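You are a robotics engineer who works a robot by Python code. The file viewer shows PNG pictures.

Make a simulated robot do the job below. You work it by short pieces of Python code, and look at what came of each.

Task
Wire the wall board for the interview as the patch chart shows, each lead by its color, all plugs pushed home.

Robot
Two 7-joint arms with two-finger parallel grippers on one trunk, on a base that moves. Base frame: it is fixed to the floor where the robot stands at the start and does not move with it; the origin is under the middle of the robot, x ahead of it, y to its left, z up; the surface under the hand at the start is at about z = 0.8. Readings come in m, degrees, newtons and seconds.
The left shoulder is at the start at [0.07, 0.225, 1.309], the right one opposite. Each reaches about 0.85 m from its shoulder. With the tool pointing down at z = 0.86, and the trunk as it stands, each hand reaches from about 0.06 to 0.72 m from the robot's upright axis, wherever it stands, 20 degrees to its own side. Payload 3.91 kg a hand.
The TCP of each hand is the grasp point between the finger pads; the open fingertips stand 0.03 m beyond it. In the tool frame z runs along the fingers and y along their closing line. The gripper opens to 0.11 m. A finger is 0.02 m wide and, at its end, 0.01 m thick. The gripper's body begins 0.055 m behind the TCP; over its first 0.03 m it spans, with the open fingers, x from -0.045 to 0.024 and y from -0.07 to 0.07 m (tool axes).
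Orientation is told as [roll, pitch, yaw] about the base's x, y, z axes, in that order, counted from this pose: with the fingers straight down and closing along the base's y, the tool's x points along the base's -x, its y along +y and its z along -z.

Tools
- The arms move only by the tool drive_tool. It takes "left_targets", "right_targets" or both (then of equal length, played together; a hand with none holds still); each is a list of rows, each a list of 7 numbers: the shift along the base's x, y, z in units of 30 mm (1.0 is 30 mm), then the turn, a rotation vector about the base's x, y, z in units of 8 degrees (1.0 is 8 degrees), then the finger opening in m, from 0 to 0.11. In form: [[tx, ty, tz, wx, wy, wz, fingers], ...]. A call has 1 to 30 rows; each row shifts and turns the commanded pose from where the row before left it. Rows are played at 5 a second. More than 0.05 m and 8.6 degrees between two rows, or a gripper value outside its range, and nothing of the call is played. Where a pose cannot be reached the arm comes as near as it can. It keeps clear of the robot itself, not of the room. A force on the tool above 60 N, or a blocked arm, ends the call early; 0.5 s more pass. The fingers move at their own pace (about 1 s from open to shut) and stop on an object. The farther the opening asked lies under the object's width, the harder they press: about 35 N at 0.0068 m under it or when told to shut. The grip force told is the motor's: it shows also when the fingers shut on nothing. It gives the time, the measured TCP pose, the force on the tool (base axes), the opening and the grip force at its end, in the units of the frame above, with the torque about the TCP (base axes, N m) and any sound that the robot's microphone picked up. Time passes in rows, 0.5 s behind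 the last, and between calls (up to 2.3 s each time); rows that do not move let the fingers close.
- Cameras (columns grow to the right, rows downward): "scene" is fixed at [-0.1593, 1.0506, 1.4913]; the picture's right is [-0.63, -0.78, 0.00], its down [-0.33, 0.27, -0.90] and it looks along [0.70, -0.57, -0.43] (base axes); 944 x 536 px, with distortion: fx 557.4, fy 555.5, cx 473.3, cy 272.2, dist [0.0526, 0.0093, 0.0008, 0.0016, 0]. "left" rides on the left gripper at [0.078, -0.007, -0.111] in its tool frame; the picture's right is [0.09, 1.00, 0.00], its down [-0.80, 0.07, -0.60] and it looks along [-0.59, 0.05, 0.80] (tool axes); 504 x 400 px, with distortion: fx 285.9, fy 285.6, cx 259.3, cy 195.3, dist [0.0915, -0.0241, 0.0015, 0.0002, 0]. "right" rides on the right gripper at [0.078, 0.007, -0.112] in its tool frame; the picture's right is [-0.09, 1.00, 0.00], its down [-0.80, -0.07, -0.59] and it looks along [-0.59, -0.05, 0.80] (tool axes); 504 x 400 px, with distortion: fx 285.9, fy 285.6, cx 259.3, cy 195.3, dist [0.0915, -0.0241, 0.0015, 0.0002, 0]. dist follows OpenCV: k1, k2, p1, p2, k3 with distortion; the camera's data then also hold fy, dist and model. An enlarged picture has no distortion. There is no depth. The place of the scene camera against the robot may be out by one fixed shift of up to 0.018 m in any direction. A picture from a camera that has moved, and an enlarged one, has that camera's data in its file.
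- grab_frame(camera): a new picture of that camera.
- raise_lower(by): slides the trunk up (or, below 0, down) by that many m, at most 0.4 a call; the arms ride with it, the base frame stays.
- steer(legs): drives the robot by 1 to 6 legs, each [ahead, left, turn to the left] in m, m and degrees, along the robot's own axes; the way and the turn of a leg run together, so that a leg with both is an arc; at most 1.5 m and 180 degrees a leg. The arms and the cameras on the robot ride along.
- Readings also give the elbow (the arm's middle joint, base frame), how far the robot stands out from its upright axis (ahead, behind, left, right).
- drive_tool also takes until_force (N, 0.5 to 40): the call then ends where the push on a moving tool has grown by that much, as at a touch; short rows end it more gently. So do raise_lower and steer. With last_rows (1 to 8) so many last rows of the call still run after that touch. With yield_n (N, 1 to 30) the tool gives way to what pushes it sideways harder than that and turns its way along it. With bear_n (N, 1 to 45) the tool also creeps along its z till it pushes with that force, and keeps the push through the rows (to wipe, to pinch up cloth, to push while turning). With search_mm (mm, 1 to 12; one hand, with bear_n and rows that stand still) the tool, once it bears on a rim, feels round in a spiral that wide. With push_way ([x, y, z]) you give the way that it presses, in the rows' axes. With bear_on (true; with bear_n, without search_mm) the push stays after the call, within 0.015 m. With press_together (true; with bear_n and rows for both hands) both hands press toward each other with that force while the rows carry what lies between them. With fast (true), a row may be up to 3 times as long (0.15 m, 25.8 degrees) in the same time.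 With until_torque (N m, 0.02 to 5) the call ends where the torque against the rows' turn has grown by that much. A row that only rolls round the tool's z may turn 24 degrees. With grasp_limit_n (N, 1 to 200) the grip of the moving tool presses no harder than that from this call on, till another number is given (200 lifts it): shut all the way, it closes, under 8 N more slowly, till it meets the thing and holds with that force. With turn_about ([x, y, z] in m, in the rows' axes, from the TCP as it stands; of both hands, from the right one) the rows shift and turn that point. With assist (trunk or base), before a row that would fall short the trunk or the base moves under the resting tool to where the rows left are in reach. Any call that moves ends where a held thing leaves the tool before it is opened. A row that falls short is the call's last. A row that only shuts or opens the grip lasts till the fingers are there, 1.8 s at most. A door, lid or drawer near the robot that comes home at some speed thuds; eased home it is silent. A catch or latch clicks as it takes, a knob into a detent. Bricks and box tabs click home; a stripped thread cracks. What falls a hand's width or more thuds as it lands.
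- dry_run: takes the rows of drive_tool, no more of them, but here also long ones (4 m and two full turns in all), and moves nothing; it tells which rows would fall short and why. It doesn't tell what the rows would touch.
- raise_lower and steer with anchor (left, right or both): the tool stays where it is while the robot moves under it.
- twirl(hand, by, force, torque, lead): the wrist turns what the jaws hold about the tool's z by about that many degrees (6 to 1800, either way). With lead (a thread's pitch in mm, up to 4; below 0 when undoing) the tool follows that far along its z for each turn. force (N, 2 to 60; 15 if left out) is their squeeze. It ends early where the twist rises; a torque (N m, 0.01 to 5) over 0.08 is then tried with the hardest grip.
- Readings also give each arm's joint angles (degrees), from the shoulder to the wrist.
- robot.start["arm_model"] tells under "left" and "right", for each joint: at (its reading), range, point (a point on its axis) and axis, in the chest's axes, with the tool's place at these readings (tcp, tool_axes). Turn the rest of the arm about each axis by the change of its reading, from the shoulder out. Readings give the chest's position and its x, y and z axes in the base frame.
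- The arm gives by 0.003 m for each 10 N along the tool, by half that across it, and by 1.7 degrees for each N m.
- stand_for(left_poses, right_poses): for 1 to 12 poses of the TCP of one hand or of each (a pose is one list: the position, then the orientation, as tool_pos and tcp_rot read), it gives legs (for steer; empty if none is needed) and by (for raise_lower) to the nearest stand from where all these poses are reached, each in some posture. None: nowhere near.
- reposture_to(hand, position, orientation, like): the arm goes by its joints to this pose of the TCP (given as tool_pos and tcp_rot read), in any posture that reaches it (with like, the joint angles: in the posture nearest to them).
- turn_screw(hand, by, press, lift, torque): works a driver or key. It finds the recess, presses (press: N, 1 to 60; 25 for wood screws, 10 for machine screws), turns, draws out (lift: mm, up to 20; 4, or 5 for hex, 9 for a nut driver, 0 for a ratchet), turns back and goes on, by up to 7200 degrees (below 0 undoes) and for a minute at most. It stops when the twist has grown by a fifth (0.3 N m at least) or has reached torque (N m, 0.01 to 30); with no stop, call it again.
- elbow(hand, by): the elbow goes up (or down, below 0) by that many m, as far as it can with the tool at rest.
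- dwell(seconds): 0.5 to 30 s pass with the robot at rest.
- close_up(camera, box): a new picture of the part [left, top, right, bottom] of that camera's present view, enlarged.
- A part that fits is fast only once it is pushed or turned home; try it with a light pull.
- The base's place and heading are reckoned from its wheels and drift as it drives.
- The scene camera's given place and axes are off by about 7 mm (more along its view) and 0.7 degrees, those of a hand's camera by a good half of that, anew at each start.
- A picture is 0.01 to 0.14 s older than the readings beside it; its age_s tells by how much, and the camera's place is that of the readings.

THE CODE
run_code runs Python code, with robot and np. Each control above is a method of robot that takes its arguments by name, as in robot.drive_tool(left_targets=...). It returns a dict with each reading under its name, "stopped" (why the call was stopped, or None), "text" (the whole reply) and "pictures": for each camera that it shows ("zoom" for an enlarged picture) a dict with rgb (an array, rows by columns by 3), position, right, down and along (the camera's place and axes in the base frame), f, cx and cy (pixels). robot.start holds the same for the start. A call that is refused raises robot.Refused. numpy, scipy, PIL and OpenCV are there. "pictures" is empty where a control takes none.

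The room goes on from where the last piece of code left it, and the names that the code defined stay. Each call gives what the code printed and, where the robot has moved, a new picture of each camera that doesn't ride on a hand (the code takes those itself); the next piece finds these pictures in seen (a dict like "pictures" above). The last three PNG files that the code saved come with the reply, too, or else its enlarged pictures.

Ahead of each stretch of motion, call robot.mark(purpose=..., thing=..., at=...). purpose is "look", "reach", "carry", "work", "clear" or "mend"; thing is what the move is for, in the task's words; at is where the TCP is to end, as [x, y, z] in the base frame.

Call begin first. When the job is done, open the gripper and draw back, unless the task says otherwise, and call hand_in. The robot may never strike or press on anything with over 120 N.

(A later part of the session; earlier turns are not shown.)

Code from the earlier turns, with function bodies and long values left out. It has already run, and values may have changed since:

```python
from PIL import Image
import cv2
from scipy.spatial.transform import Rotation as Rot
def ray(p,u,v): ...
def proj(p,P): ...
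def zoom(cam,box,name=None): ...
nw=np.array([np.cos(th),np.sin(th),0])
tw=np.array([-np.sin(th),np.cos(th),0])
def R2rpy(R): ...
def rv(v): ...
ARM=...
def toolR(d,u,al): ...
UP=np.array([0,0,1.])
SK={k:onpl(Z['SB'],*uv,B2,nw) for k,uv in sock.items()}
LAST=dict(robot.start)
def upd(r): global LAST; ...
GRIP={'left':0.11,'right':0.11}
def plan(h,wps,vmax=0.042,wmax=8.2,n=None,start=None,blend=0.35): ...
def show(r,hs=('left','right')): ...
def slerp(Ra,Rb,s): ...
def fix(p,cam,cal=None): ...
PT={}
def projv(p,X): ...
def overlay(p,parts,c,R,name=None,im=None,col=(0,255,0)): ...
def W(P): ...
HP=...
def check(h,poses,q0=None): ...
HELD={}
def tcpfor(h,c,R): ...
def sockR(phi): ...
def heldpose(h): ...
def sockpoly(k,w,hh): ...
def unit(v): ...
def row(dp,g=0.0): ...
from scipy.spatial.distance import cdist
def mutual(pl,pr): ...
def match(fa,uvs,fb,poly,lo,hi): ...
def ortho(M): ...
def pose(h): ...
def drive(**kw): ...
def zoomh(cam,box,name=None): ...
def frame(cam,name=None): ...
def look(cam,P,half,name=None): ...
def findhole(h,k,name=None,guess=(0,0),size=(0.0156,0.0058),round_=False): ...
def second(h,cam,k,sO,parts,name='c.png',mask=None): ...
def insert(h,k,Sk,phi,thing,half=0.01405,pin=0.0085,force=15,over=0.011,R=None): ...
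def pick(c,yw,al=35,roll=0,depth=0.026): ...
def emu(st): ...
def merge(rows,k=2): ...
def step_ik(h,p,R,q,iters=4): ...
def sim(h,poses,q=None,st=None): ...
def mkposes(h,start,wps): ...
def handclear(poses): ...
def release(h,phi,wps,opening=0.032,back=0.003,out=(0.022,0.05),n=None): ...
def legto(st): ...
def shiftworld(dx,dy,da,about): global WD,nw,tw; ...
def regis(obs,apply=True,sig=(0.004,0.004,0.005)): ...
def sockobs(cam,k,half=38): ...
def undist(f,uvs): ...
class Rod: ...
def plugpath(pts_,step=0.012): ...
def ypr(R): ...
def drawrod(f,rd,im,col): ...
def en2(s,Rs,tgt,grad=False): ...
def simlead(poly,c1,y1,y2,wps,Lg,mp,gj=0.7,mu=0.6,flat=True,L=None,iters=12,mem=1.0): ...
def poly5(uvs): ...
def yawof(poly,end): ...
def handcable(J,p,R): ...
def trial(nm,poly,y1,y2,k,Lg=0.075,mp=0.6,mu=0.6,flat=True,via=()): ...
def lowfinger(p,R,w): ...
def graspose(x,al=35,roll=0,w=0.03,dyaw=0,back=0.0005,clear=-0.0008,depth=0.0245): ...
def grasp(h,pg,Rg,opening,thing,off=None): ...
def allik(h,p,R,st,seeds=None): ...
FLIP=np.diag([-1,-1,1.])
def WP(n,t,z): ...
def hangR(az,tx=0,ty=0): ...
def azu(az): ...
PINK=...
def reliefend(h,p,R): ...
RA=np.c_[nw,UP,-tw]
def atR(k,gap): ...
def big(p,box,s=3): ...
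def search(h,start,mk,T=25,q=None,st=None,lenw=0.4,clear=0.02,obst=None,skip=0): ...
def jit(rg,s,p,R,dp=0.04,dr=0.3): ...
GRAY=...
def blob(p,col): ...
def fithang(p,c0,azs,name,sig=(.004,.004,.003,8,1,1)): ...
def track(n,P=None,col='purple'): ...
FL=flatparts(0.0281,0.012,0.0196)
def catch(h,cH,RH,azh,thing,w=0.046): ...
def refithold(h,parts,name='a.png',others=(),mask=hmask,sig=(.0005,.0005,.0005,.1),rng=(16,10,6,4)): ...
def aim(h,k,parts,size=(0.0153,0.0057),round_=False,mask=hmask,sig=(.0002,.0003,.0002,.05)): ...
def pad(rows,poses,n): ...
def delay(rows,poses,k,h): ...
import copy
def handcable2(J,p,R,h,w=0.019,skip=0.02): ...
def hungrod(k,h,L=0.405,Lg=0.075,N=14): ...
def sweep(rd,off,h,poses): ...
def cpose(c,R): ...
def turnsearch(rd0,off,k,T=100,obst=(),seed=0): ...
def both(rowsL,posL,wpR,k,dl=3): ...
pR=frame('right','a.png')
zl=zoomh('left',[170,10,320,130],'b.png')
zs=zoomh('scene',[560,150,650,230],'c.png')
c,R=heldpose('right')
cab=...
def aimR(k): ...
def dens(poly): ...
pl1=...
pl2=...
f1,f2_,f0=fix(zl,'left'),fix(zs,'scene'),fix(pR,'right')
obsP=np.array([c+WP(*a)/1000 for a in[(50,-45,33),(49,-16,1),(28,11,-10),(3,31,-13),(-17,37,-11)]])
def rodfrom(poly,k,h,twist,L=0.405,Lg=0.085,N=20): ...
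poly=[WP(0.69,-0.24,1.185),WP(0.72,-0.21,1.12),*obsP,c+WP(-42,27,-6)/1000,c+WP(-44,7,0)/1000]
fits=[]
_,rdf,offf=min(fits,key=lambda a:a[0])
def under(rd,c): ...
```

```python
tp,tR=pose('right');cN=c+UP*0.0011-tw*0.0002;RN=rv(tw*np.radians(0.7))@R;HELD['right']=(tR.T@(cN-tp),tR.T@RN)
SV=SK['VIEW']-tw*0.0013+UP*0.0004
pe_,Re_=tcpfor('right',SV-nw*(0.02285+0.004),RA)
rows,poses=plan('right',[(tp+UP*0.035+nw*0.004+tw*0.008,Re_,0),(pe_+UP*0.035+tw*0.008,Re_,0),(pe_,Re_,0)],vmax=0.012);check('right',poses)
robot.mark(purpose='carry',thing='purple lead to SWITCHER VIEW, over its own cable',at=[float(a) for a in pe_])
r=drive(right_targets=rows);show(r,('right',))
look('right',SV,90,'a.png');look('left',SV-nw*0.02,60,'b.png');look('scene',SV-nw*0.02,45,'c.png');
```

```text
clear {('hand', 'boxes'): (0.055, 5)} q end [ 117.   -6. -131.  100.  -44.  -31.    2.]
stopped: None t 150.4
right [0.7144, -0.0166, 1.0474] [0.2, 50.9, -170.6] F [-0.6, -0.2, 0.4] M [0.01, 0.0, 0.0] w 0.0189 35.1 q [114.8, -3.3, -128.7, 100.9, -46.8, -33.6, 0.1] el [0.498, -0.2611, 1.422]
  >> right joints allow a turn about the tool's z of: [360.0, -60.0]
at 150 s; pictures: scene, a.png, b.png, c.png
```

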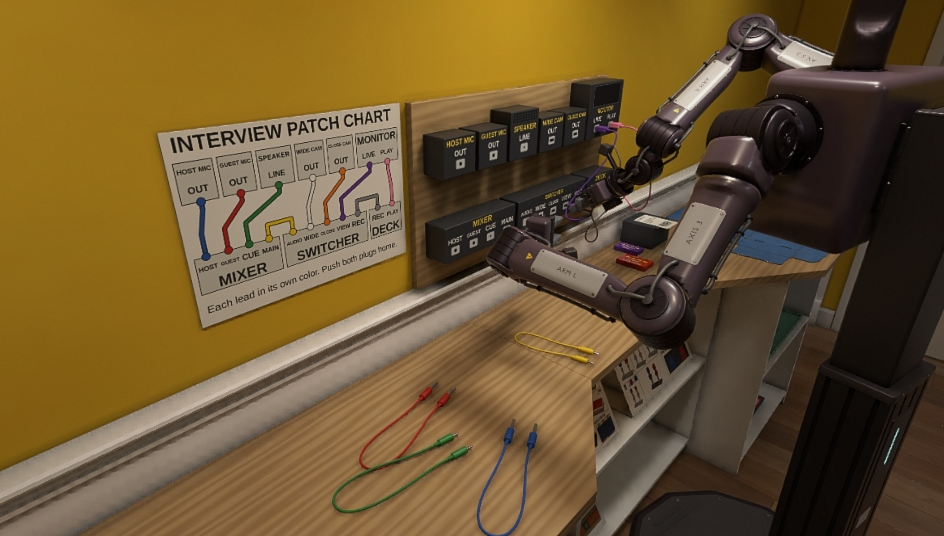

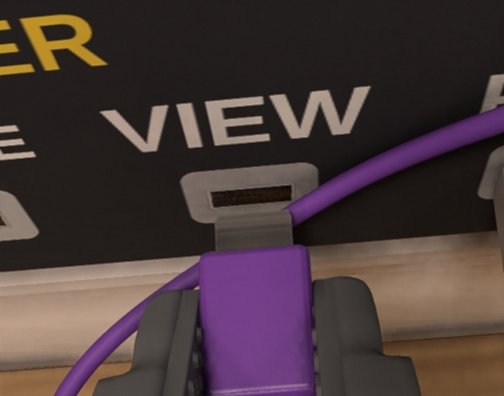

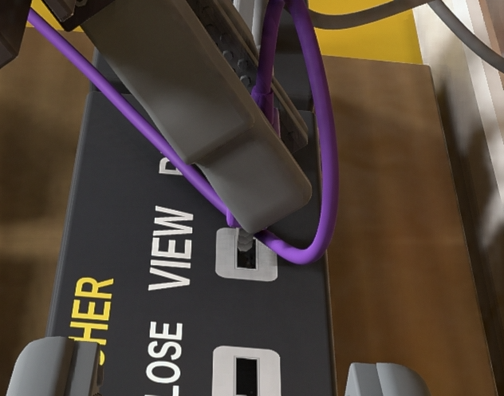

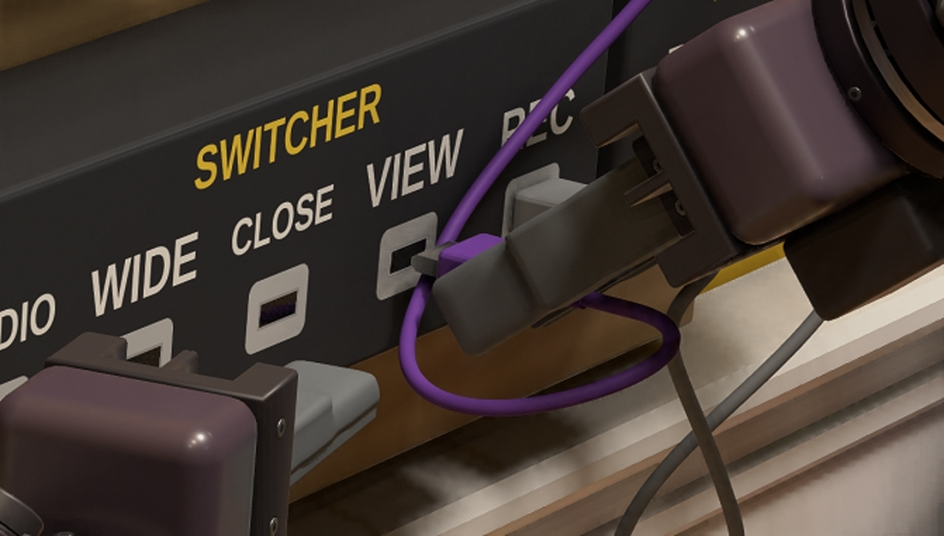

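```python
za=look('right',SV,90);zb=look('left',SV-nw*0.02,60);zc=look('scene',SV-nw*0.02,45);f0,f1,f2_=fix(za,'right'),fix(zb,'left'),fix(zc,'scene');c,R=heldpose('right');print(W(c))
p0_=dens([(500,118),(400,160),(295,215),(200,268),(130,320),(85,362),(62,396)]);p2_=dens([(640,5),(540,115),(450,230),(420,300),(407,345),(415,380),(450,402),(510,407),(590,393),(650,370),(672,343),(650,318),(600,300)])
for uv in[(225,212),(265,240),(285,253),(305,258),(322,240),(330,200),(328,140),(318,80),(305,25)]:
    o,d=ray(f1,*uv);X=o+d*np.linspace(0.2,0.45,600)[:,None];D2=cdist(projv(f2_,X),p2_).min(1);D0=cdist(projv(f0,X),p0_).min(1)
    js=[j for j in range(1,599) if D2[j]<4 and D2[j]<=D2[j-1] and D2[j]<=D2[j+1]];print(uv,[((W(X[j]-c)*1000).round().tolist(),round(D0[j])) for j in js])
```

```text
[ 0.7246 -0.1292  1.0351]
(225, 212) [([-61.0, 116.0, 13.0], 630), ([19.0, -7.0, 7.0], 4), ([21.0, -10.0, 7.0], 6), ([23.0, -14.0, 7.0], 8)]
(265, 240) [([-38.0, 89.0, 3.0], 351), ([15.0, 11.0, -4.0], 1), ([16.0, 9.0, -4.0], 1), ([17.0, 7.0, -5.0], 1)]
(285, 253) [([-22.0, 70.0, -4.0], 189), ([-19.0, 65.0, -4.0], 161), ([8.0, 27.0, -9.0], 5), ([9.0, 25.0, -9.0], 4), ([10.0, 24.0, -9.0], 4)]
(305, 258) [([-8.0, 51.0, -11.0], 57), ([-7.0, 50.0, -11.0], 51), ([-7.0, 49.0, -11.0], 45), ([-6.0, 48.0, -11.0], 39), ([-5.0, 47.0, -12.0], 34), ([-1.0, 41.0, -12.0], 16), ([-1.0, 40.0, -12.0], 14), ([0.0, 39.0, -13.0], 12), ([1.0, 38.0, -13.0], 9), ([1.0, 37.0, -13.0], 7), ([3.0, 35.0, -13.0], 4), ([4.0, 34.0, -13.0], 3), ([5.0, 33.0, -13.0], 2), ([5.0, 32.0, -14.0], 1), ([6.0, 31.0, -14.0], 1), ([7.0, 30.0, -14.0], 2), ([8.0, 28.0, -14.0], 3), ([8.0, 27.0, -14.0], 4), ([9.0, 26.0, -14.0], 5), ([10.0, 25.0, -14.0], 5), ([10.0, 24.0, -15.0], 5), ([11.0, 23.0, -15.0], 6), ([12.0, 22.0, -15.0], 6)]
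(322, 240) [([-8.0, 43.0, -16.0], 17), ([47.0, -40.0, -28.0], 18), ([48.0, -42.0, -28.0], 17), ([49.0, -43.0, -28.0], 16), ([51.0, -45.0, -28.0], 14)]
(330, 200) [([-21.0, 46.0, -15.0], 85)]
(328, 140) [([-35.0, 43.0, -13.0], 151)]
(318, 80) [([-47.0, 38.0, -9.0], 212), ([-47.0, 37.0, -9.0], 209), ([-1.0, -52.0, -19.0], 224)]
(305, 25) [([-54.0, 27.0, -5.0], 257), ([-54.0, 25.0, -5.0], 255), ([-33.0, -19.0, -10.0], 298)]
at 150 s; pictures: 503_zoom.png, 505_zoom.png, 507_zoom.png
```

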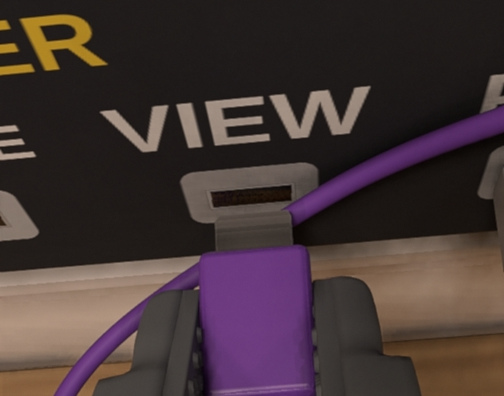

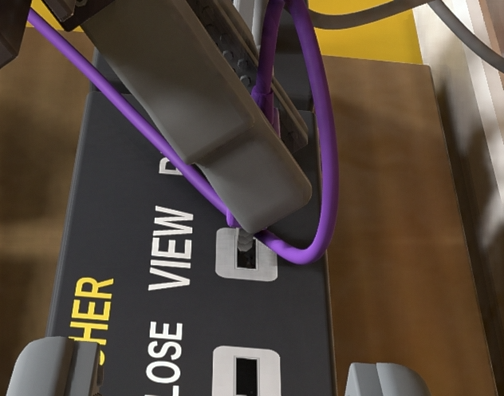

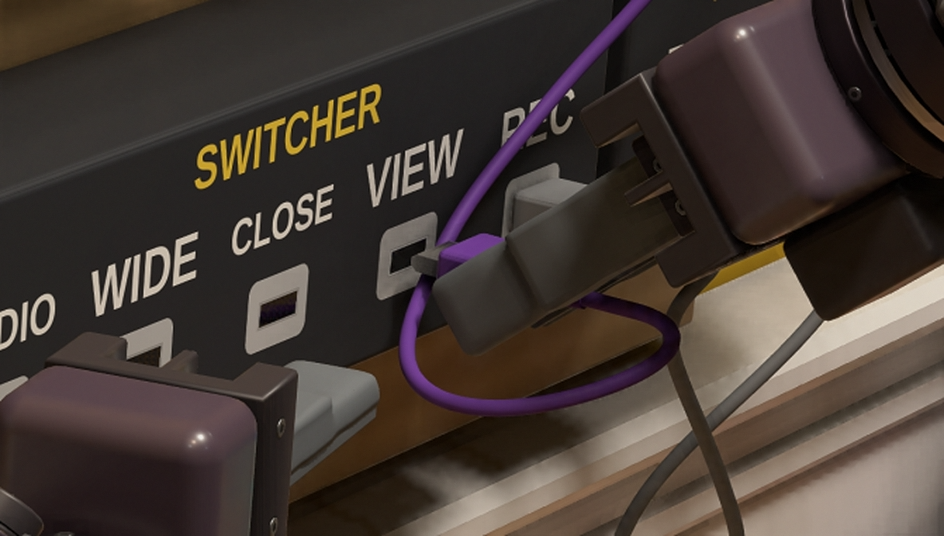

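```python
Rl=toolR(nw,tw,24);tip=c+WP(-0.018,0.038,-0.015);pp=tip-Rl[:,2]*0.029
rows,poses=plan('left',[(pp-Rl[:,2]*0.04,Rl,0.024),(pp,Rl,0.024)],vmax=0.025);rows+=[row([0,0,0],0.002)]
GRIP['left']=0.002;r2,po2=plan('left',[(pp+WP(-0.012,-0.004,-0.03),Rl,0.002)],start=(pp,Rl),vmax=0.01);GRIP['left']=0.032
check('left',poses+po2);t=robot.dry_run(left_targets=rows+r2)['text'];print(t)
if t.startswith('every'):
    robot.mark(purpose='mend',thing='hold the purple cable clear of SWITCHER VIEW',at=[float(a) for a in po2[-1][0]])
    r=drive(left_targets=rows+r2);show(r)
    look('right',SV,110,'a.png');look('left',SV-nw*0.02,80,'b.png');look('scene',SV-nw*0.02,45,'c.png')
```

```text
clear {('hand', 'boxes'): (0.041, 7)} q end [ -4.  22.  -2.  95. -48.  16. 105.]
every row is in reach
stopped: None t 154.4
left [0.685, 0.0428, 0.9891] [-90.1, 0.0, 33.3] F [0.4, -0.1, 0.8] M [-0.02, -0.03, 0.03] w 0.0031 34.9 q [-4.8, 22.1, -1.4, 96.3, -47.9, 16.4, 104.6] el [0.2482, 0.2835, 1.028]
right [0.7153, -0.0153, 1.047] [0.1, 50.9, -170.6] F [-0.2, -0.5, -0.5] M [-0.01, 0.02, -0.01] w 0.0189 35.0 q [114.7, -3.5, -128.7, 100.8, -46.8, -33.6, 0.1] el [0.4983, -0.2621, 1.4227]
  >> left joints allow a turn about the tool's z of: [320.0, -80.0]
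at 154 s; pictures: scene, a.png, b.png, c.png
```

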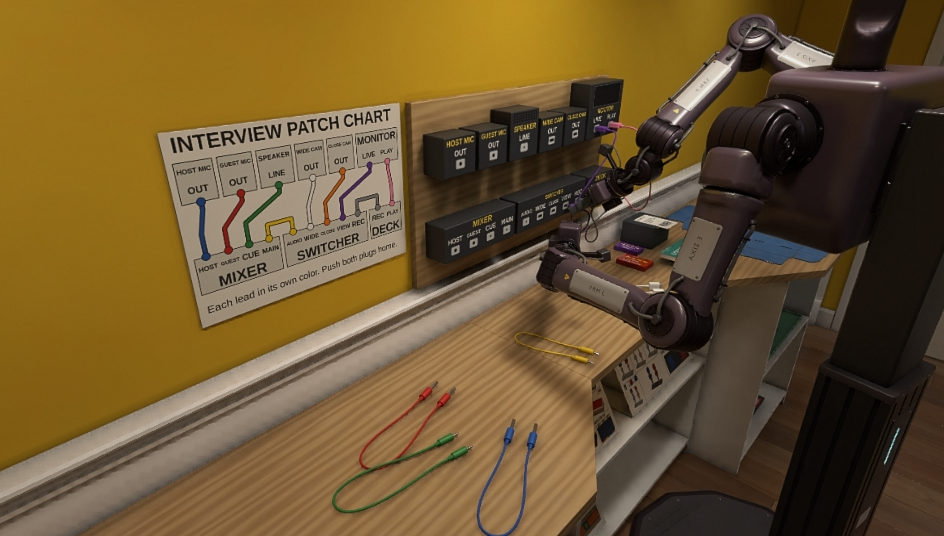

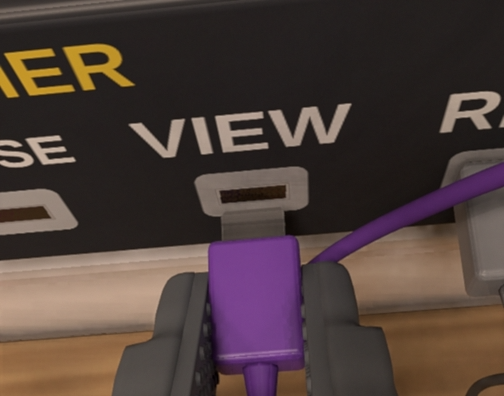

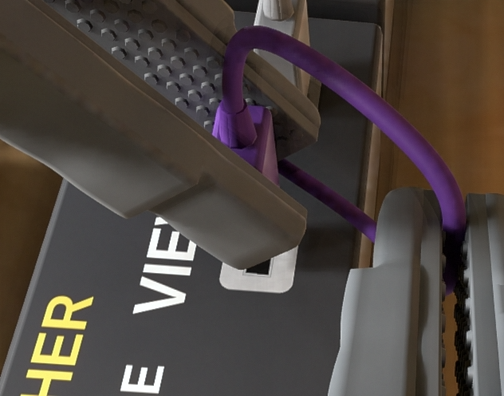

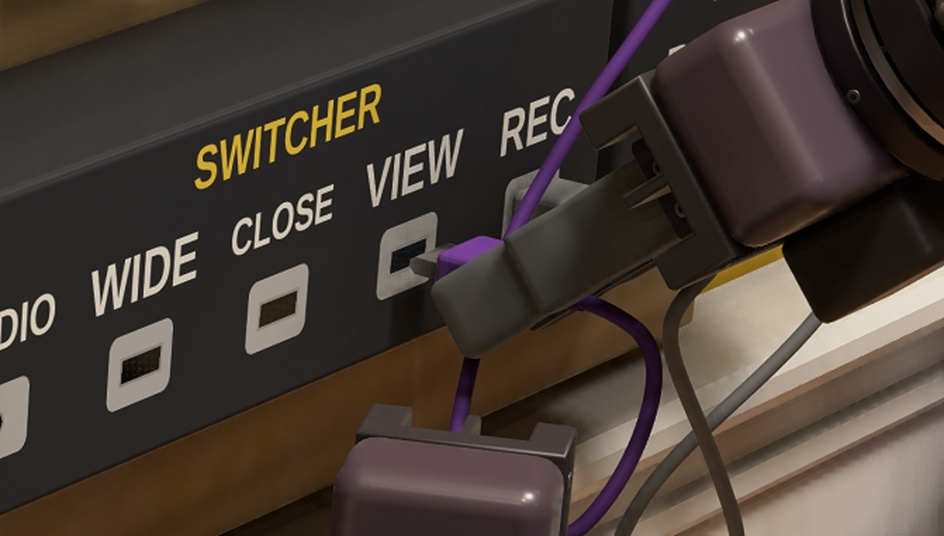

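```python
sa=findhole('right','VIEW');c,R=heldpose('right');print('own',W(c-sa['mid']),'prev aim',W(c-SV))
ps=look('scene',SV-nw*0.01,30);fs=fix(ps,'scene');im=overlay(fs,FL[:2],c,R);overlay(fs,[sockpoly('VIEW',0.0153,0.0057)],np.zeros(3),np.eye(3),'a.png',im,(255,0,0))
print(proj(fs,c+UP*0.001)-proj(fs,c),proj(fs,c+tw*0.001)-proj(fs,c),proj(fs,c+nw*0.001)-proj(fs,c))
```

```text
hole t,z mm -1.5 -0.0 score 0.98
own [-0.0276  0.0003  0.0005] prev aim [-0.0276  0.0001  0.0001]
[ 0.5542 -5.8762] [-3.3591  1.4158] [-5.2469 -1.3721]
at 154 s; pictures: a.png
```

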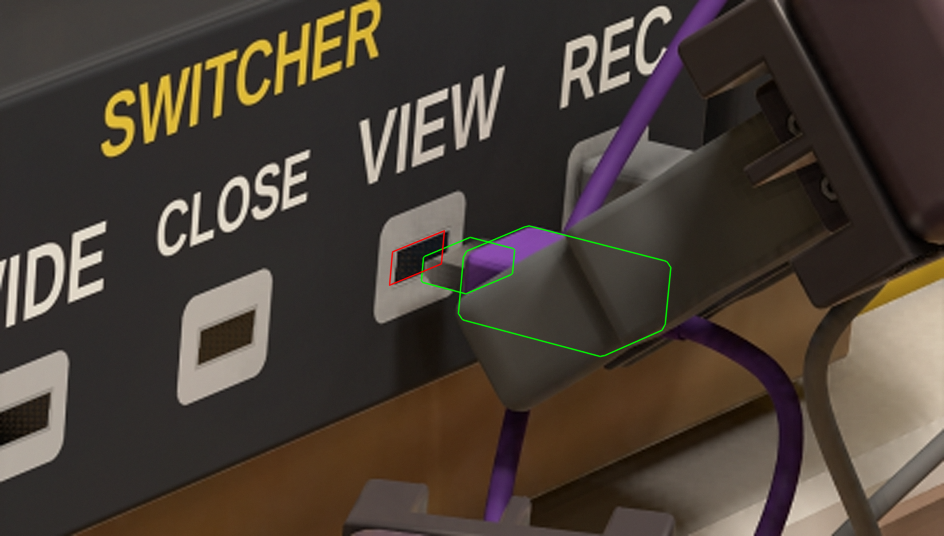

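```python
def insert(h,k,Sk,phi,thing,half=0.01405,pin=0.0088,force=15,over=0.011,R=None):
    tp,tR=pose(h);ph_,Rh=tcpfor(h,Sk-nw*half,sockR(phi) if R is None else R)
    robot.mark(purpose='work',thing=thing,at=[float(a) for a in ph_])
    gap=(ph_-tp)@nw-pin;w=np.degrees(Rot.from_matrix(Rh@tR.T).as_rotvec())/8
    if gap>0.02:
        pa=ph_-nw*(pin+0.012);n1=max(2,int(np.ceil((gap-0.012)/0.005)));rows=[[*map(float,(pa-tp)/n1/0.03),*map(float,w/n1),0.0] for _ in range(n1)]+[row(nw*0.005)]*2
    else:
        pa=ph_-nw*(pin+0.002);rows=[[*map(float,(pa-tp)/2/0.03),*map(float,w/2),0.0] for _ in range(2)]
    rest=pin+0.002;n2=int(np.ceil(rest/0.0028));rows+=[row(nw*rest/n2)]*n2
    n3=int(np.ceil(over/0.0016));rows+=[row(nw*over/n3)]*n3
    r=drive(**{h+'_targets':rows},until_force=force);show(r,(h,))
    c,_=heldpose(h);print('rel',W(c-Sk),'home at',-half,'F',W(np.array(r[h+'_contact_force'])));return r
r=insert('right','VIEW',SK['VIEW']-tw*0.0014+UP*0.0005,0,'push purple plug home in SWITCHER VIEW',R=RA)
look('right',SV,80,'a.png');look('scene',SV-nw*0.01,40,'b.png');frame('left','c.png');
```

```text
stopped: stopped in row 13 (right hand): the force on the tool changed by as much as was asked; the commanded pose now lies on the row's line, as far along as the tool got t 157.5
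right [0.7293, -0.0133, 1.0456] [-0.1, 50.3, -170.9] F [-4.7, 0.5, -1.0] M [0.0, 0.03, 0.02] w 0.0189 34.7 q [113.9, -3.4, -129.0, 97.6, -45.0, -31.6, -2.7] el [0.4978, -0.2606, 1.4184]
  >> right joints allow a turn about the tool's z of: [360.0, -60.0] | heard: snap | stopped in row 13 (right hand): the force on the tool changed by as much as was asked; the commanded pose now lies on the row's line, as far along as the tool got
rel [-0.0128  0.0001 -0.0012] home at -0.01405 F [-4.5612  1.2393 -1.    ]
at 157 s; pictures: scene, a.png, b.png, c.png
```

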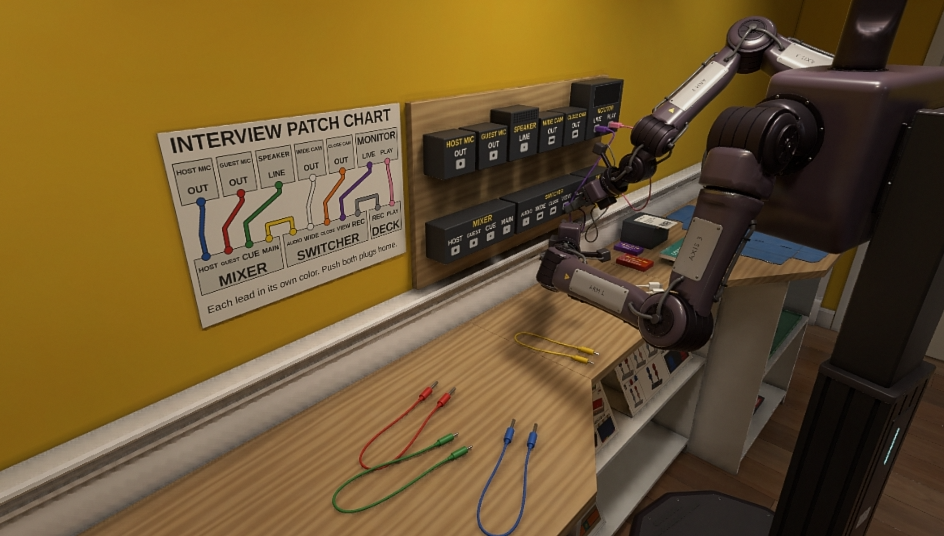

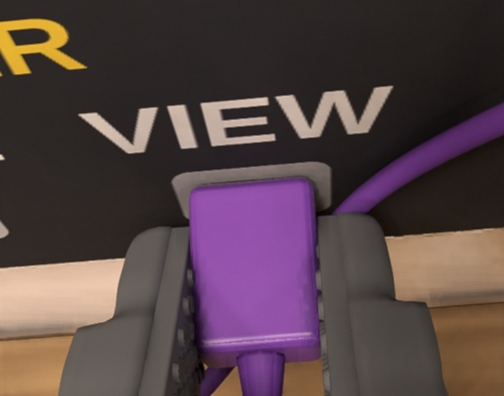

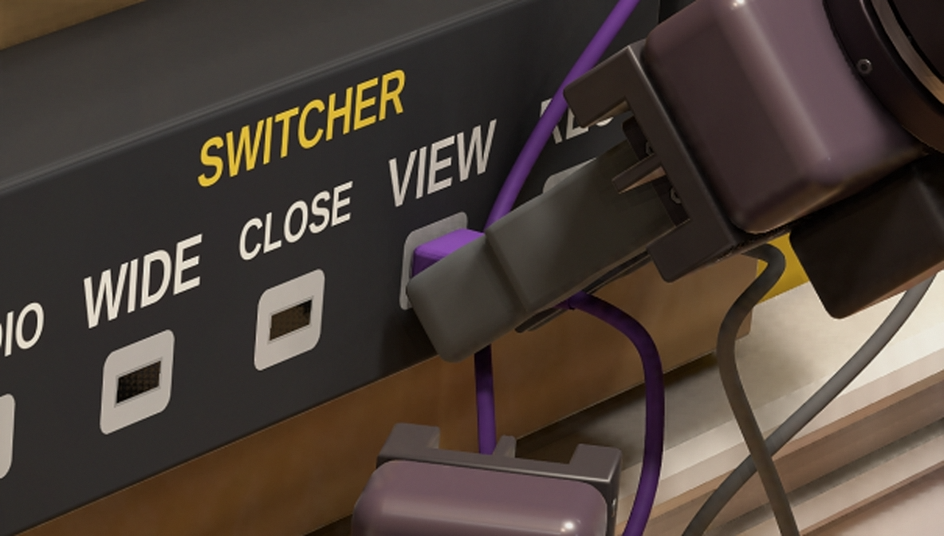

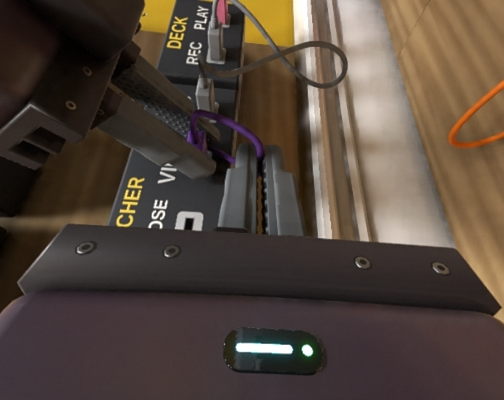

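```python
tpl,tRl=pose('left');tuck=tpl+WP(0.0,-0.042,-0.012)
xo=np.r_[PT['orA'],-166,0,0];pg,Rg=graspose(xo,30,0,0.032);pre=pg+UP*0.055
PURP=np.array([WP(*a) for a in[(0.712,-0.243,1.215),(0.69,-0.24,1.18),(0.72,-0.18,1.08),(0.73,-0.14,1.02),(0.69,-0.13,0.98),(0.675,-0.12,1.02),(0.712,-0.13,1.035)]])
out1=tuck-tRl[:,2]*0.045
res_=search('left',(tuck,tRl),lambda rg,s:[(out1,tRl,0.03),(*jit(rg,s,WP(0.54,-0.04,0.96),slerp(tRl,Rg,0.5),0.04,0.35),0.032),(pre+WP(-0.015,0.015,0.02),Rg,0.032),(pre,Rg,0.032),(pg,Rg,0.032)],obst=[GRAY,PINK,PURP],T=25,skip=2)
wl=res_[0][1][:-1]
GRIP['left']=0.002;r1,p1_=plan('left',[(tuck,tRl,0.002)],vmax=0.018);GRIP['left']=0.024;r2,p2_=plan('left',wl,start=(tuck,tRl));GRIP['left']=0.002
rowsL=r1+[row([0,0,0],0.024)]+r2;posL=p1_+[p1_[-1]]+p2_
tp,tR=pose('right');Rc=toolR(-UP,azu(250),50)@FLIP;pwR=WP(0.47,-0.40,1.05)
GRIP['right']=0.036;rowsR,posR=plan('right',[(tp-tR[:,2]*0.06,tR,0.036),(WP(0.54,-0.24,1.11),slerp(tR,Rc,0.3),0.045),(pwR,Rc,0.06)],start=(tp-nw*0.0015,tR));GRIP['right']=0
rowsR=[row(-nw*0.0015),row([0,0,0],0.036)]+rowsR;posR=[(tp,tR)]*2+posR
n=max(len(rowsL),len(rowsR));rowsL,posL=pad(rowsL,posL,n);rowsR,posR=pad(rowsR,posR,n)
check('left',posL);check('right',posR);mutual(posL,posR);print(np.array([handcable(o,p,R) for p,R in posR for o in(PINK,PURP)]).min(0))
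print(n,robot.dry_run(left_targets=rowsL,right_targets=rowsR)['text'] if n<=30 else '')
```

```text
depth 0.0245
286 tried
-7.2 26 0.0002 12.0 0.021 -0.005 [  79.    6. -123.   69.  -57.   31.   -7.]
-8.0 26 0.0003 12.8 0.021 -0.005 [  80.    6. -125.   70.  -56.   32.   -6.]
-8.7 26 0.0003 18.9 0.02 -0.005 [  78.    6. -123.   69.  -58.   30.   -8.]
clear {('hand', 'counter'): (0.021, 17), ('hand', 'boxes'): (0.024, 23), ('hand', 'rail'): (0.045, 20), ('arm', 'boxes'): (0.016, 21)} q end [  85.   11. -120.   79.  -61.   31.   -4.]
clear {('hand', 'boxes'): (0.04, 1)} q end [ 120.   91. -129.  123.  -56.   25.   44.]
between arms [0.04 0.03 0.03 0.06 0.09 0.11 0.15 0.19 0.2  0.22 0.23 0.23 0.25 0.26 0.27 0.28 0.29 0.31 0.32 0.32 0.32 0.32 0.3  0.29 0.27 0.25 0.24 0.22 0.21 0.2  0.2 ]
[0.023 0.075 0.06 ]
31
at 157 s; pictures: none, as the robot has not moved
```

```python
import inspect
frame('scene','a.png');frame('left','b.png');frame('right','c.png')
print(pose('left'),pose('right'))
print({k:np.round(v,4) for k,v in PT.items()})
print('tuck',tuck,'wl',wl,'pre',pre,R2rpy(Rg),pwR,R2rpy(Rc))
```

```text
(array([0.6848, 0.0413, 0.9896]), array([[-0.8355,  0.0024,  0.5494],
       [-0.5494,  0.0002, -0.8355],
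       [-0.0021, -1.    ,  0.0012]])) (array([ 0.7299, -0.0137,  1.046 ]), array([[ 0.631 ,  0.1583,  0.7594],
       [ 0.1013, -0.9874,  0.1217],
       [ 0.7691,  0.0001, -0.6391]]))
{'blueA body': array([0.366 , 0.4826, 0.8085]), 'blueA tip': array([0.3914, 0.4478, 0.8087]), 'blueB body': array([0.3995, 0.507 , 0.8087]), 'blueB tip': array([0.424 , 0.472 , 0.8095]), 'grA': array([ 0.6919, -0.2032,  0.8094]), 'grB': array([ 0.7307, -0.2101,  0.8103]), 'greenA body': array([0.4199, 0.6014, 0.8077]), 'greenA tip': array([0.4198, 0.5735, 0.8064]), 'greenB body': array([0.4601, 0.6007, 0.8076]), 'greenB tip': array([0.4604, 0.5728, 0.8062]), 'orA': array([ 0.5357, -0.0574,  0.8107]), 'orB': array([ 0.5445, -0.096 ,  0.8107]), 'pinkA body': array([0.4979, 0.0887, 0.8108]), 'pinkB body': array([0.5325, 0.0695, 0.8108]), 'purA': array([0.647 , 0.103 , 0.8109]), 'purB': array([0.6857, 0.0941, 0.8108]), 'redA body': array([0.5488, 0.5395, 0.8085]), 'redA tip': array([0.5657, 0.4995, 0.8091]), 'redB body': array([0.5863, 0.5557, 0.8087]), 'redB tip': array([0.6036, 0.5153, 0.8081]), 'whA': array([ 0.5631, -0.1741,  0.8108]), 'whB': array([ 0.5933, -0.2008,  0.8108]), 'yelA body': array([0.4808, 0.2228, 0.806 ]), 'yelA tip': array([0.455 , 0.2126, 0.8058]), 'yelB body': array([0.4954, 0.1859, 0.8061]), 'yelB tip': array([0.47  , 0.1752, 0.8063]), 'heldA': array([ 0.7353, -0.2143,  1.0385]), 'pinkB2': array([ 0.5583, -0.0036,  0.8109])}
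tuck [ 0.6915 -0.0001  0.9776] wl [(array([0.6667, 0.0375, 0.9776]), array([[-0.8355,  0.0024,  0.5494],
       [-0.5494,  0.0002, -0.8355],
       [-0.0021, -1.    ,  0.0012]]), 0.03), (array([0.531 , 0.0449, 0.9282]), array([[-0.5009,  0.7345, -0.4578],
       [ 0.1808, -0.4285, -0.8853],
       [-0.8464, -0.5262,  0.0819]]), 0.032), (array([ 0.5309, -0.0418,  0.9069]), array([[ 0.8403,  0.2419, -0.4851],
       [ 0.2095, -0.9703, -0.121 ],
       [-0.5   ,  0.    , -0.866 ]]), 0.032), (array([ 0.5481, -0.0543,  0.8869]), array([[ 0.8403,  0.2419, -0.4851],
       [ 0.2095, -0.9703, -0.121 ],
       [-0.5   ,  0.    , -0.866 ]]), 0.032)] pre [ 0.5481 -0.0543  0.8869] [   0.  -30. -166.] [ 0.5275 -0.3204  1.05  ] [  0.    -40.     79.128]
at 157 s; pictures: a.png, b.png, c.png
```

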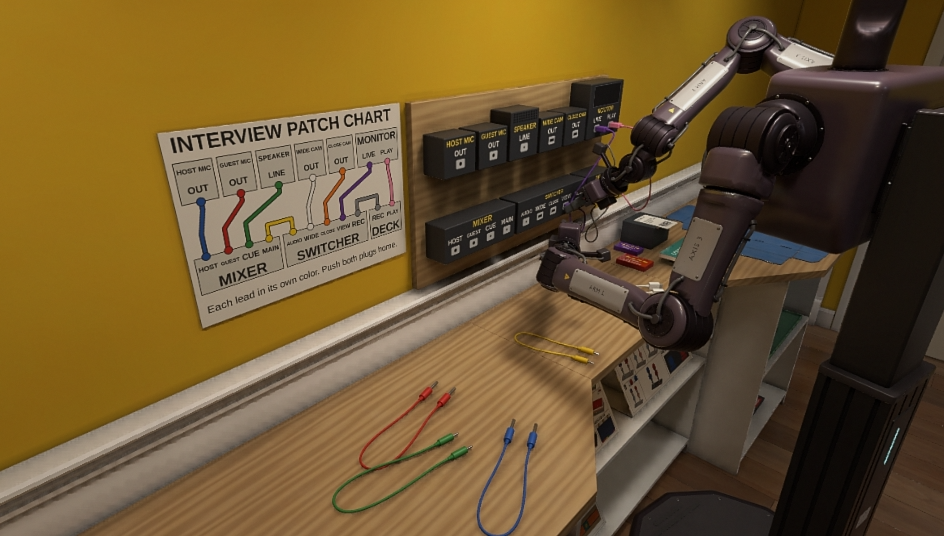

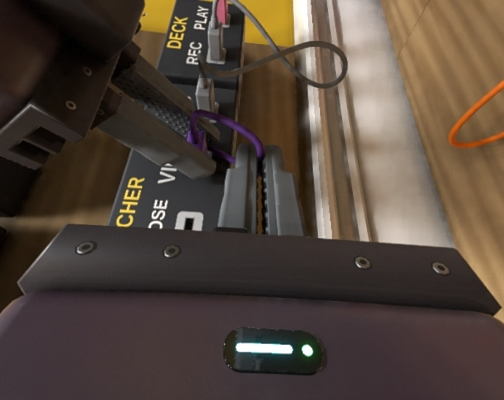

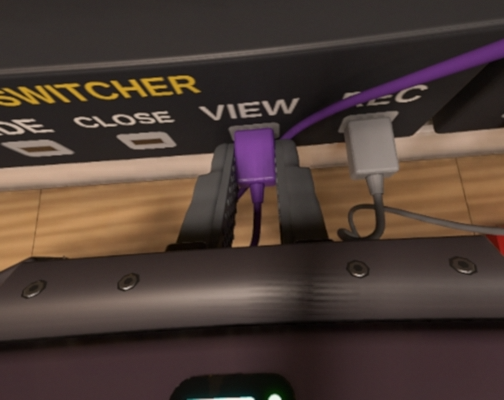

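```python
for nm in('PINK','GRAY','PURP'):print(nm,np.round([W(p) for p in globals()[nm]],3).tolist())
print({k:np.round(W(v),4).tolist() for k,v in SK.items()})
print(LAST['left_joint angles'],LAST['right_joint angles'],ARM['left']['lim'].T*57.3)
print(HP.min(0),HP.max(0),len(HP))
for i,(p,R) in enumerate(posL):print(i,W(p).round(3),[float(handcable(o,p,R).min()) for o in (PINK,GRAY,PURP)])
```

```text
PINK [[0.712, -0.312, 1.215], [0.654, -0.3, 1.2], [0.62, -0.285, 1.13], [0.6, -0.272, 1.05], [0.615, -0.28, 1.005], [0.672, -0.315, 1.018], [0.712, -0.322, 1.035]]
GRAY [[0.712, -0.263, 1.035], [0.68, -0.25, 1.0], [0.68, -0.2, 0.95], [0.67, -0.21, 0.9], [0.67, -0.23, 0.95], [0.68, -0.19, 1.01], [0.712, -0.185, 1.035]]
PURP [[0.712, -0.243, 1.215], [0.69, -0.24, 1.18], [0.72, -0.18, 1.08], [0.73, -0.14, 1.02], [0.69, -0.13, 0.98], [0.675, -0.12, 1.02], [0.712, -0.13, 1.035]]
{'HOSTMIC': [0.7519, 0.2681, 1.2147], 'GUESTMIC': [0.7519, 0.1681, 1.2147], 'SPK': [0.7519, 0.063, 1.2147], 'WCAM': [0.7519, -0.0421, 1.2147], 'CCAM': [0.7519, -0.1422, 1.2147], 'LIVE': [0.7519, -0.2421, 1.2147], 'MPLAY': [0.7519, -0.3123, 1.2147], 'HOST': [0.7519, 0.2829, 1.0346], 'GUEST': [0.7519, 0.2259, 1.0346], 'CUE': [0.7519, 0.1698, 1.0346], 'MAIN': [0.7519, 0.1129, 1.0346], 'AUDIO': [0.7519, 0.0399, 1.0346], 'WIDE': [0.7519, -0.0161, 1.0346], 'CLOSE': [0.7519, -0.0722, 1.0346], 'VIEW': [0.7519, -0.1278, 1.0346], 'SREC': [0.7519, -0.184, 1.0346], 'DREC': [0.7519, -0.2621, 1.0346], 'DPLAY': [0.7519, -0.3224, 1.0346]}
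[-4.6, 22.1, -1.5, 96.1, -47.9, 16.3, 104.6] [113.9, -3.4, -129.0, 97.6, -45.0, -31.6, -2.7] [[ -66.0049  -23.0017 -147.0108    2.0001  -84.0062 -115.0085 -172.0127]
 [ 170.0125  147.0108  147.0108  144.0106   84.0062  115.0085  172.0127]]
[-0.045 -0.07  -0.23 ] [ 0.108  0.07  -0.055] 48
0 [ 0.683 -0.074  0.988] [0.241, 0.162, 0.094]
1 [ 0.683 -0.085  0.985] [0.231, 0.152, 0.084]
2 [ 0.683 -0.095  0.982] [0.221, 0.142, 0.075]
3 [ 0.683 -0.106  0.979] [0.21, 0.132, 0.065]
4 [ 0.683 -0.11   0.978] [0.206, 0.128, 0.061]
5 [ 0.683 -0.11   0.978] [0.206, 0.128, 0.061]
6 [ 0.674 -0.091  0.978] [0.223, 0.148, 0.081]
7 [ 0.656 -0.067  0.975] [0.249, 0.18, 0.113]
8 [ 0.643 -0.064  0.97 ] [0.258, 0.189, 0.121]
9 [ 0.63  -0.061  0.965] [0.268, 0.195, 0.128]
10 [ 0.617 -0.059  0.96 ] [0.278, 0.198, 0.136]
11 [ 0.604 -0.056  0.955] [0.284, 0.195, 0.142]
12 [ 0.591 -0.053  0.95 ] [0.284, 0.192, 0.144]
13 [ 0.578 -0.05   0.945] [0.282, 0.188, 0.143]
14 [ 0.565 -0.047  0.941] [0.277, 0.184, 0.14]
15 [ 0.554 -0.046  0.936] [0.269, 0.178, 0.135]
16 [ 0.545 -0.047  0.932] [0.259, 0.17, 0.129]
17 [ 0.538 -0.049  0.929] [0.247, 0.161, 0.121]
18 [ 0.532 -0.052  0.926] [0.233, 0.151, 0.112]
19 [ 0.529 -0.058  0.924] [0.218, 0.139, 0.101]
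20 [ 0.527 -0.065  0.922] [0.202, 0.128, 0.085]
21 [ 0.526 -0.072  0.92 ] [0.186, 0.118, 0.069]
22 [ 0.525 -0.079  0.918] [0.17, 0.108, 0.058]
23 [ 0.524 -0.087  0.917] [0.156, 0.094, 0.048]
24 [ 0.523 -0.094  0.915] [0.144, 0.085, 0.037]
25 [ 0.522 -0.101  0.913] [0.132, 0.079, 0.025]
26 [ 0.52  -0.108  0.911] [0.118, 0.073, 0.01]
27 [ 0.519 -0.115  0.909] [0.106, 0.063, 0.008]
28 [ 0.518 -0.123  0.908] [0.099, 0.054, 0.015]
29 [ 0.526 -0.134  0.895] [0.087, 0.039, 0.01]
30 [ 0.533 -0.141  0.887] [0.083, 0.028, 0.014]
at 157 s; pictures: none, as the robot has not moved
```

```python
rl=np.array(rowsL);rl2=np.vstack([rl[0],rl[1]+rl[3]/3,rl[2]+rl[3]/3,rl[4]+rl[3]/3,rl[5:]]);rl2[:4,6]=rl[0,6]
rowsL2=[[float(a) for a in r] for r in rl2];rowsR2=rowsR[:30]
print(len(rowsL2),np.round(rl2[:7],3))
posL2=posL[:3]+posL[4:]
mutual(posL2,posR[:30])
print(robot.dry_run(left_targets=rowsL2,right_targets=rowsR2)['text'])
check('left',posL2);check('right',posR)
Q,e,m=sim('left',posL2);print(e,m.round(),np.degrees(Q[-1]).round())
```

```text
30 [[ 0.033 -0.207 -0.06   0.    -0.     0.     0.002]
 [ 0.074 -0.461 -0.133  0.     0.     0.     0.002]
 [ 0.074 -0.461 -0.133  0.     0.     0.     0.002]
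 [ 0.041 -0.253 -0.073  0.     0.     0.     0.002]
 [ 0.     0.     0.     0.     0.     0.     0.024]
 [-0.369  0.561 -0.001  0.    -0.     0.     0.027]
 [-0.731  0.707 -0.102 -0.01  -0.462 -0.403  0.03 ]]
between arms [0.04 0.03 0.03 0.06 0.09 0.12 0.16 0.18 0.2  0.21 0.22 0.24 0.25 0.26 0.27 0.28 0.3  0.3  0.31 0.32 0.32 0.3  0.29 0.27 0.25 0.24 0.22 0.21 0.2  0.2 ]
every row is in reach
clear {('hand', 'counter'): (0.021, 16), ('hand', 'boxes'): (0.024, 22), ('hand', 'rail'): (0.045, 19), ('arm', 'boxes'): (0.016, 20)} q end [  85.   11. -120.   79.  -61.   31.   -4.]
clear {('hand', 'boxes'): (0.04, 1)} q end [ 120.   91. -129.  123.  -56.   25.   44.]
0.0003791684606669427 [36. 37. 38. 39. 39. 38. 35. 32. 29. 25. 22. 18. 15. 13. 12. 13. 15. 17. 18. 19. 19. 20. 20. 21. 21. 21. 22. 22. 23. 23.] [  85.   10. -120.   79.  -61.   31.   -4.]
at 157 s; pictures: scene
```

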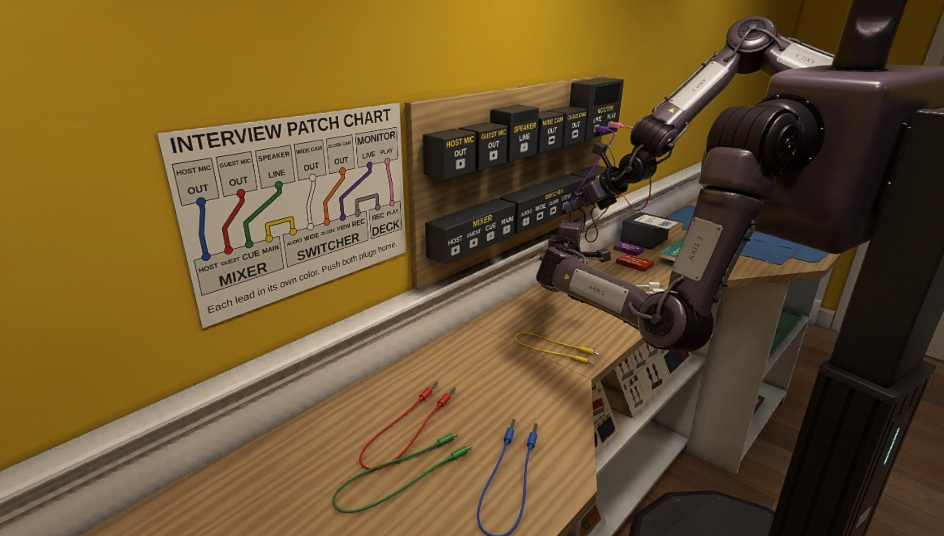

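```python
g0=GRIP['left'];GRIP['left']=0.024
R0=pose('left')[1]
for dn,dz in((-0.02,0.015),(-0.035,0.02),(-0.03,0.03)):
    w2=[wl[0],(wl[1][0]+nw*dn+UP*dz,wl[1][1],0.032),(wl[2][0]+nw*dn*0.3+UP*dz*0.3,wl[2][1],0.032),wl[3]]
    rows,poses=plan('left',w2,start=(tuck,R0),n=25)
    print(dn,dz,np.abs(np.array(rows)[:,:3]).max(),np.linalg.norm(np.array(rows)[:,3:6],axis=1).max()*8)
    check('left',posL2[:5]+poses);Q,e,m=sim('left',posL2[:5]+poses);print(e,m.min(),np.degrees(Q[-1]).round(),min(float(handcable(PURP,p,R).min()) for p,R in poses))
GRIP['left']=g0
```

```text
-0.02 0.015 0.7719593975261563 7.916705618352418
clear {('hand', 'counter'): (0.034, 15), ('hand', 'boxes'): (0.032, 21), ('arm', 'boxes'): (0.017, 20)} q end [  78.   13. -108.   75.  -72.   23.  -10.]
0.00026831384396957755 6.4585420754078 [  78.   12. -109.   75.  -72.   24.  -10.] 0.01
-0.035 0.02 0.8016977246121678 7.942378667162919
clear {('hand', 'counter'): (0.038, 15), ('hand', 'boxes'): (0.041, 22), ('arm', 'boxes'): (0.022, 20)} q end [  74.   14. -102.   74.  -77.   19.  -13.]
0.00026831384396957755 2.2136218239060823 [  74.   13. -102.   74.  -77.   19.  -13.] 0.011
-0.03 0.03 0.7925228837239933 7.9446631711009275
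clear {('hand', 'counter'): (0.047, 15), ('hand', 'boxes'): (0.038, 22), ('arm', 'boxes'): (0.019, 20)} q end [  74.   14. -101.   74.  -78.   18.  -14.]
0.00026831384396957755 0.7402980204772761 [  74.   13. -102.   73.  -78.   19.  -14.] 0.01
at 157 s; pictures: none, as the robot has not moved
```

```python
g0=GRIP['left'];GRIP['left']=0.024
w2=[wl[0],(wl[1][0]+nw*-0.004+UP*0.008,wl[1][1],0.032),wl[2],wl[3]]
rows,poses=plan('left',w2,start=(tuck,R0),n=25);GRIP['left']=g0
rowsL3=rowsL2[:5]+rows;posL3=posL2[:5]+poses
check('left',posL3);Q,e,m=sim('left',posL3);print(e,m.min())
t=robot.dry_run(left_targets=rowsL3,right_targets=rowsR2)['text'];print(t)
if 'every row' in t and m.min()>8:
    robot.mark(purpose='clear',thing='purple lead',at=[float(a) for a in pwR])
    r=drive(left_targets=rowsL3[:7],right_targets=rowsR2[:7]) if False else None
    robot.mark(purpose='reach',thing='orange lead plug',at=[float(a) for a in pre])
    r=drive(left_targets=rowsL3,right_targets=rowsR2);show(r)
    frame('left','a.png');frame('right','b.png');look('scene',SK['CLOSE']-UP*0.05,130,'c.png')
```

```text
clear {('hand', 'counter'): (0.028, 16), ('hand', 'boxes'): (0.023, 21), ('hand', 'rail'): (0.049, 19), ('arm', 'boxes'): (0.015, 20)} q end [  83.   11. -116.   78.  -65.   29.   -6.]
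0.0003706280630616285 10.697569269183639
every row is in reach
stopped: None t 164.6
left [0.5476, -0.0554, 0.8869] [0.0, -29.9, -166.1] F [0.5, 0.1, -0.4] M [0.0, 0.0, 0.0] w 0.0319 0.0 q [84.7, 11.3, -118.5, 79.4, -62.0, 29.7, -4.1] el [0.5426, 0.1957, 1.2674]
right [0.5299, -0.3202, 1.052] [0.3, -39.4, 78.8] F [-0.5, 0.3, 0.8] M [0.02, -0.01, -0.01] w 0.0587 0.0 q [116.9, 91.2, -125.1, 123.2, -57.0, 25.0, 44.5] el [0.2195, -0.5799, 1.3018]
  >> left joints allow a turn about the tool's z of: [190.0, -180.0] | right joints allow a turn about the tool's z of: [120.0, -210.0] | heard: pop
at 165 s; pictures: scene, a.png, b.png, c.png
```

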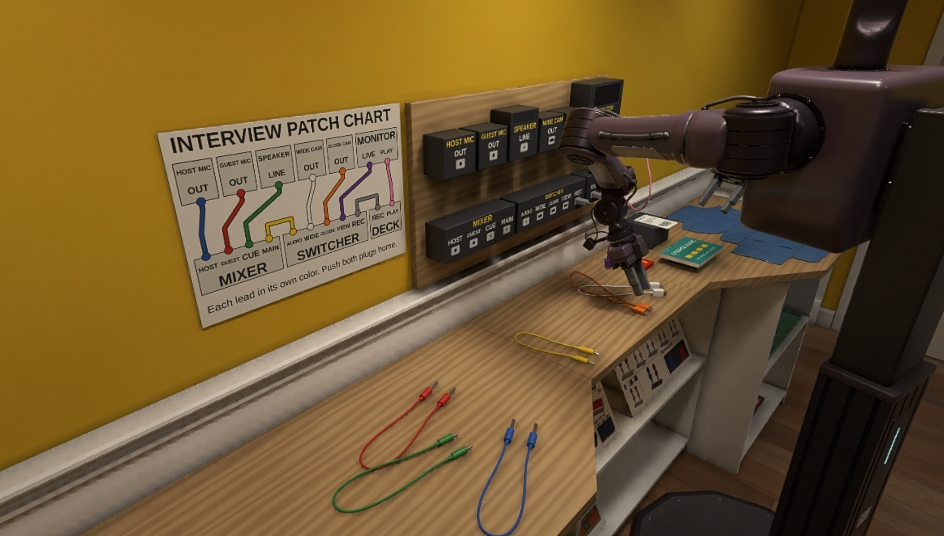

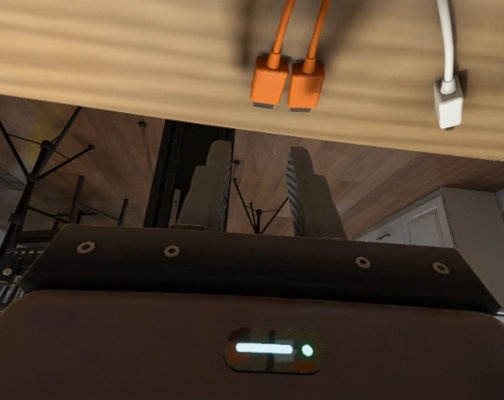

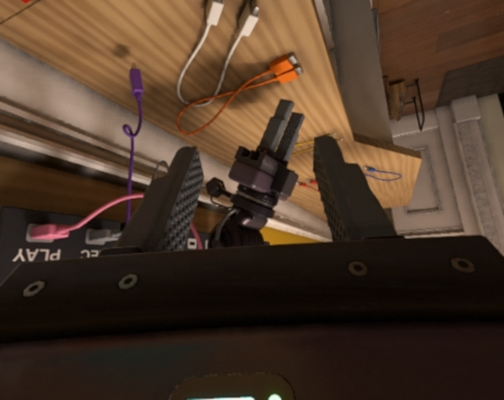

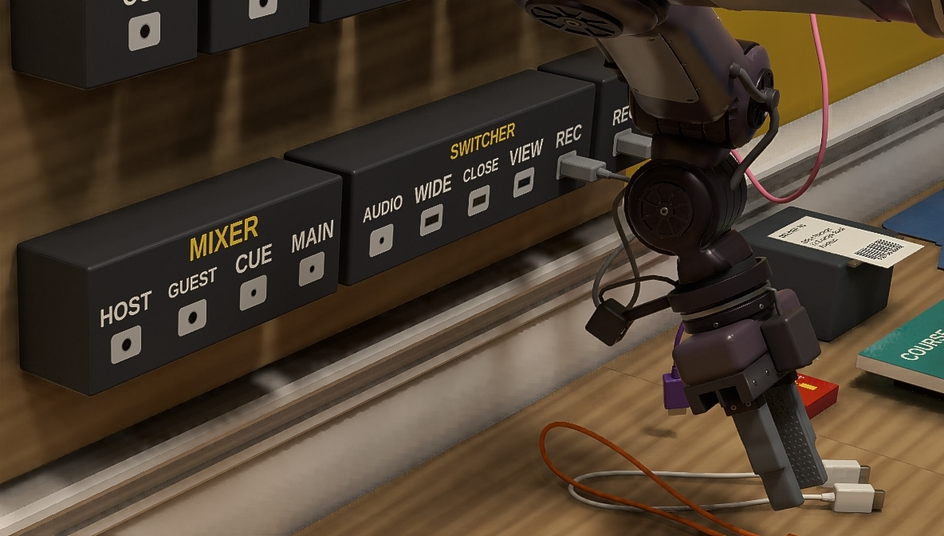

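```python
p=frame('right');
zoomh('right',[80,40,200,150],'a.png');zoomh('right',[150,0,320,140],'b.png');zoomh('right',[10,150,220,280],'c.png')
```

```text
at 165 s; pictures: a.png, b.png, c.png
```

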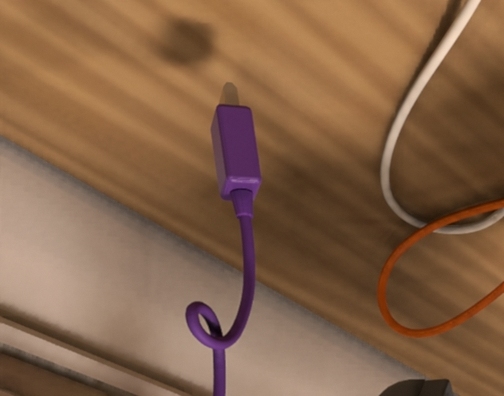

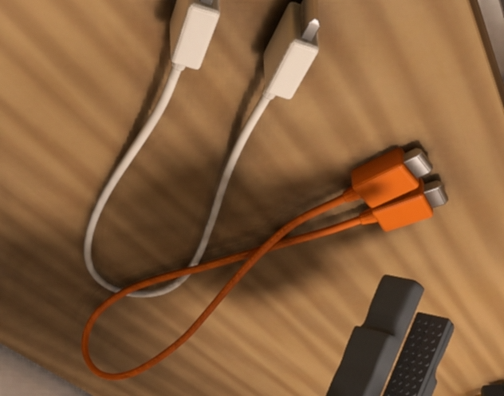

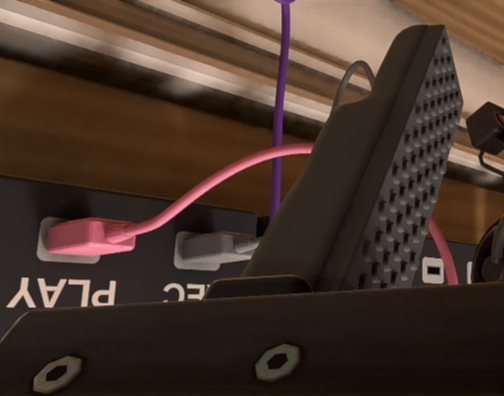

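```python
ims=[]
for i in range(6):
    r=upd(robot.dwell(seconds=0.7))
    p=zoomh('right',[85,45,195,165]);ims.append(np.array(Image.fromarray(p['rgb']).resize((330,360))))
Image.fromarray(np.vstack([np.hstack(ims[:3]),np.hstack(ims[3:])])).save('a.png')
zoom('scene',[560,220,680,290],'b.png')
print(LAST['time_s'])
```

```text
168.8
at 169 s; pictures: scene, a.png, b.png
```

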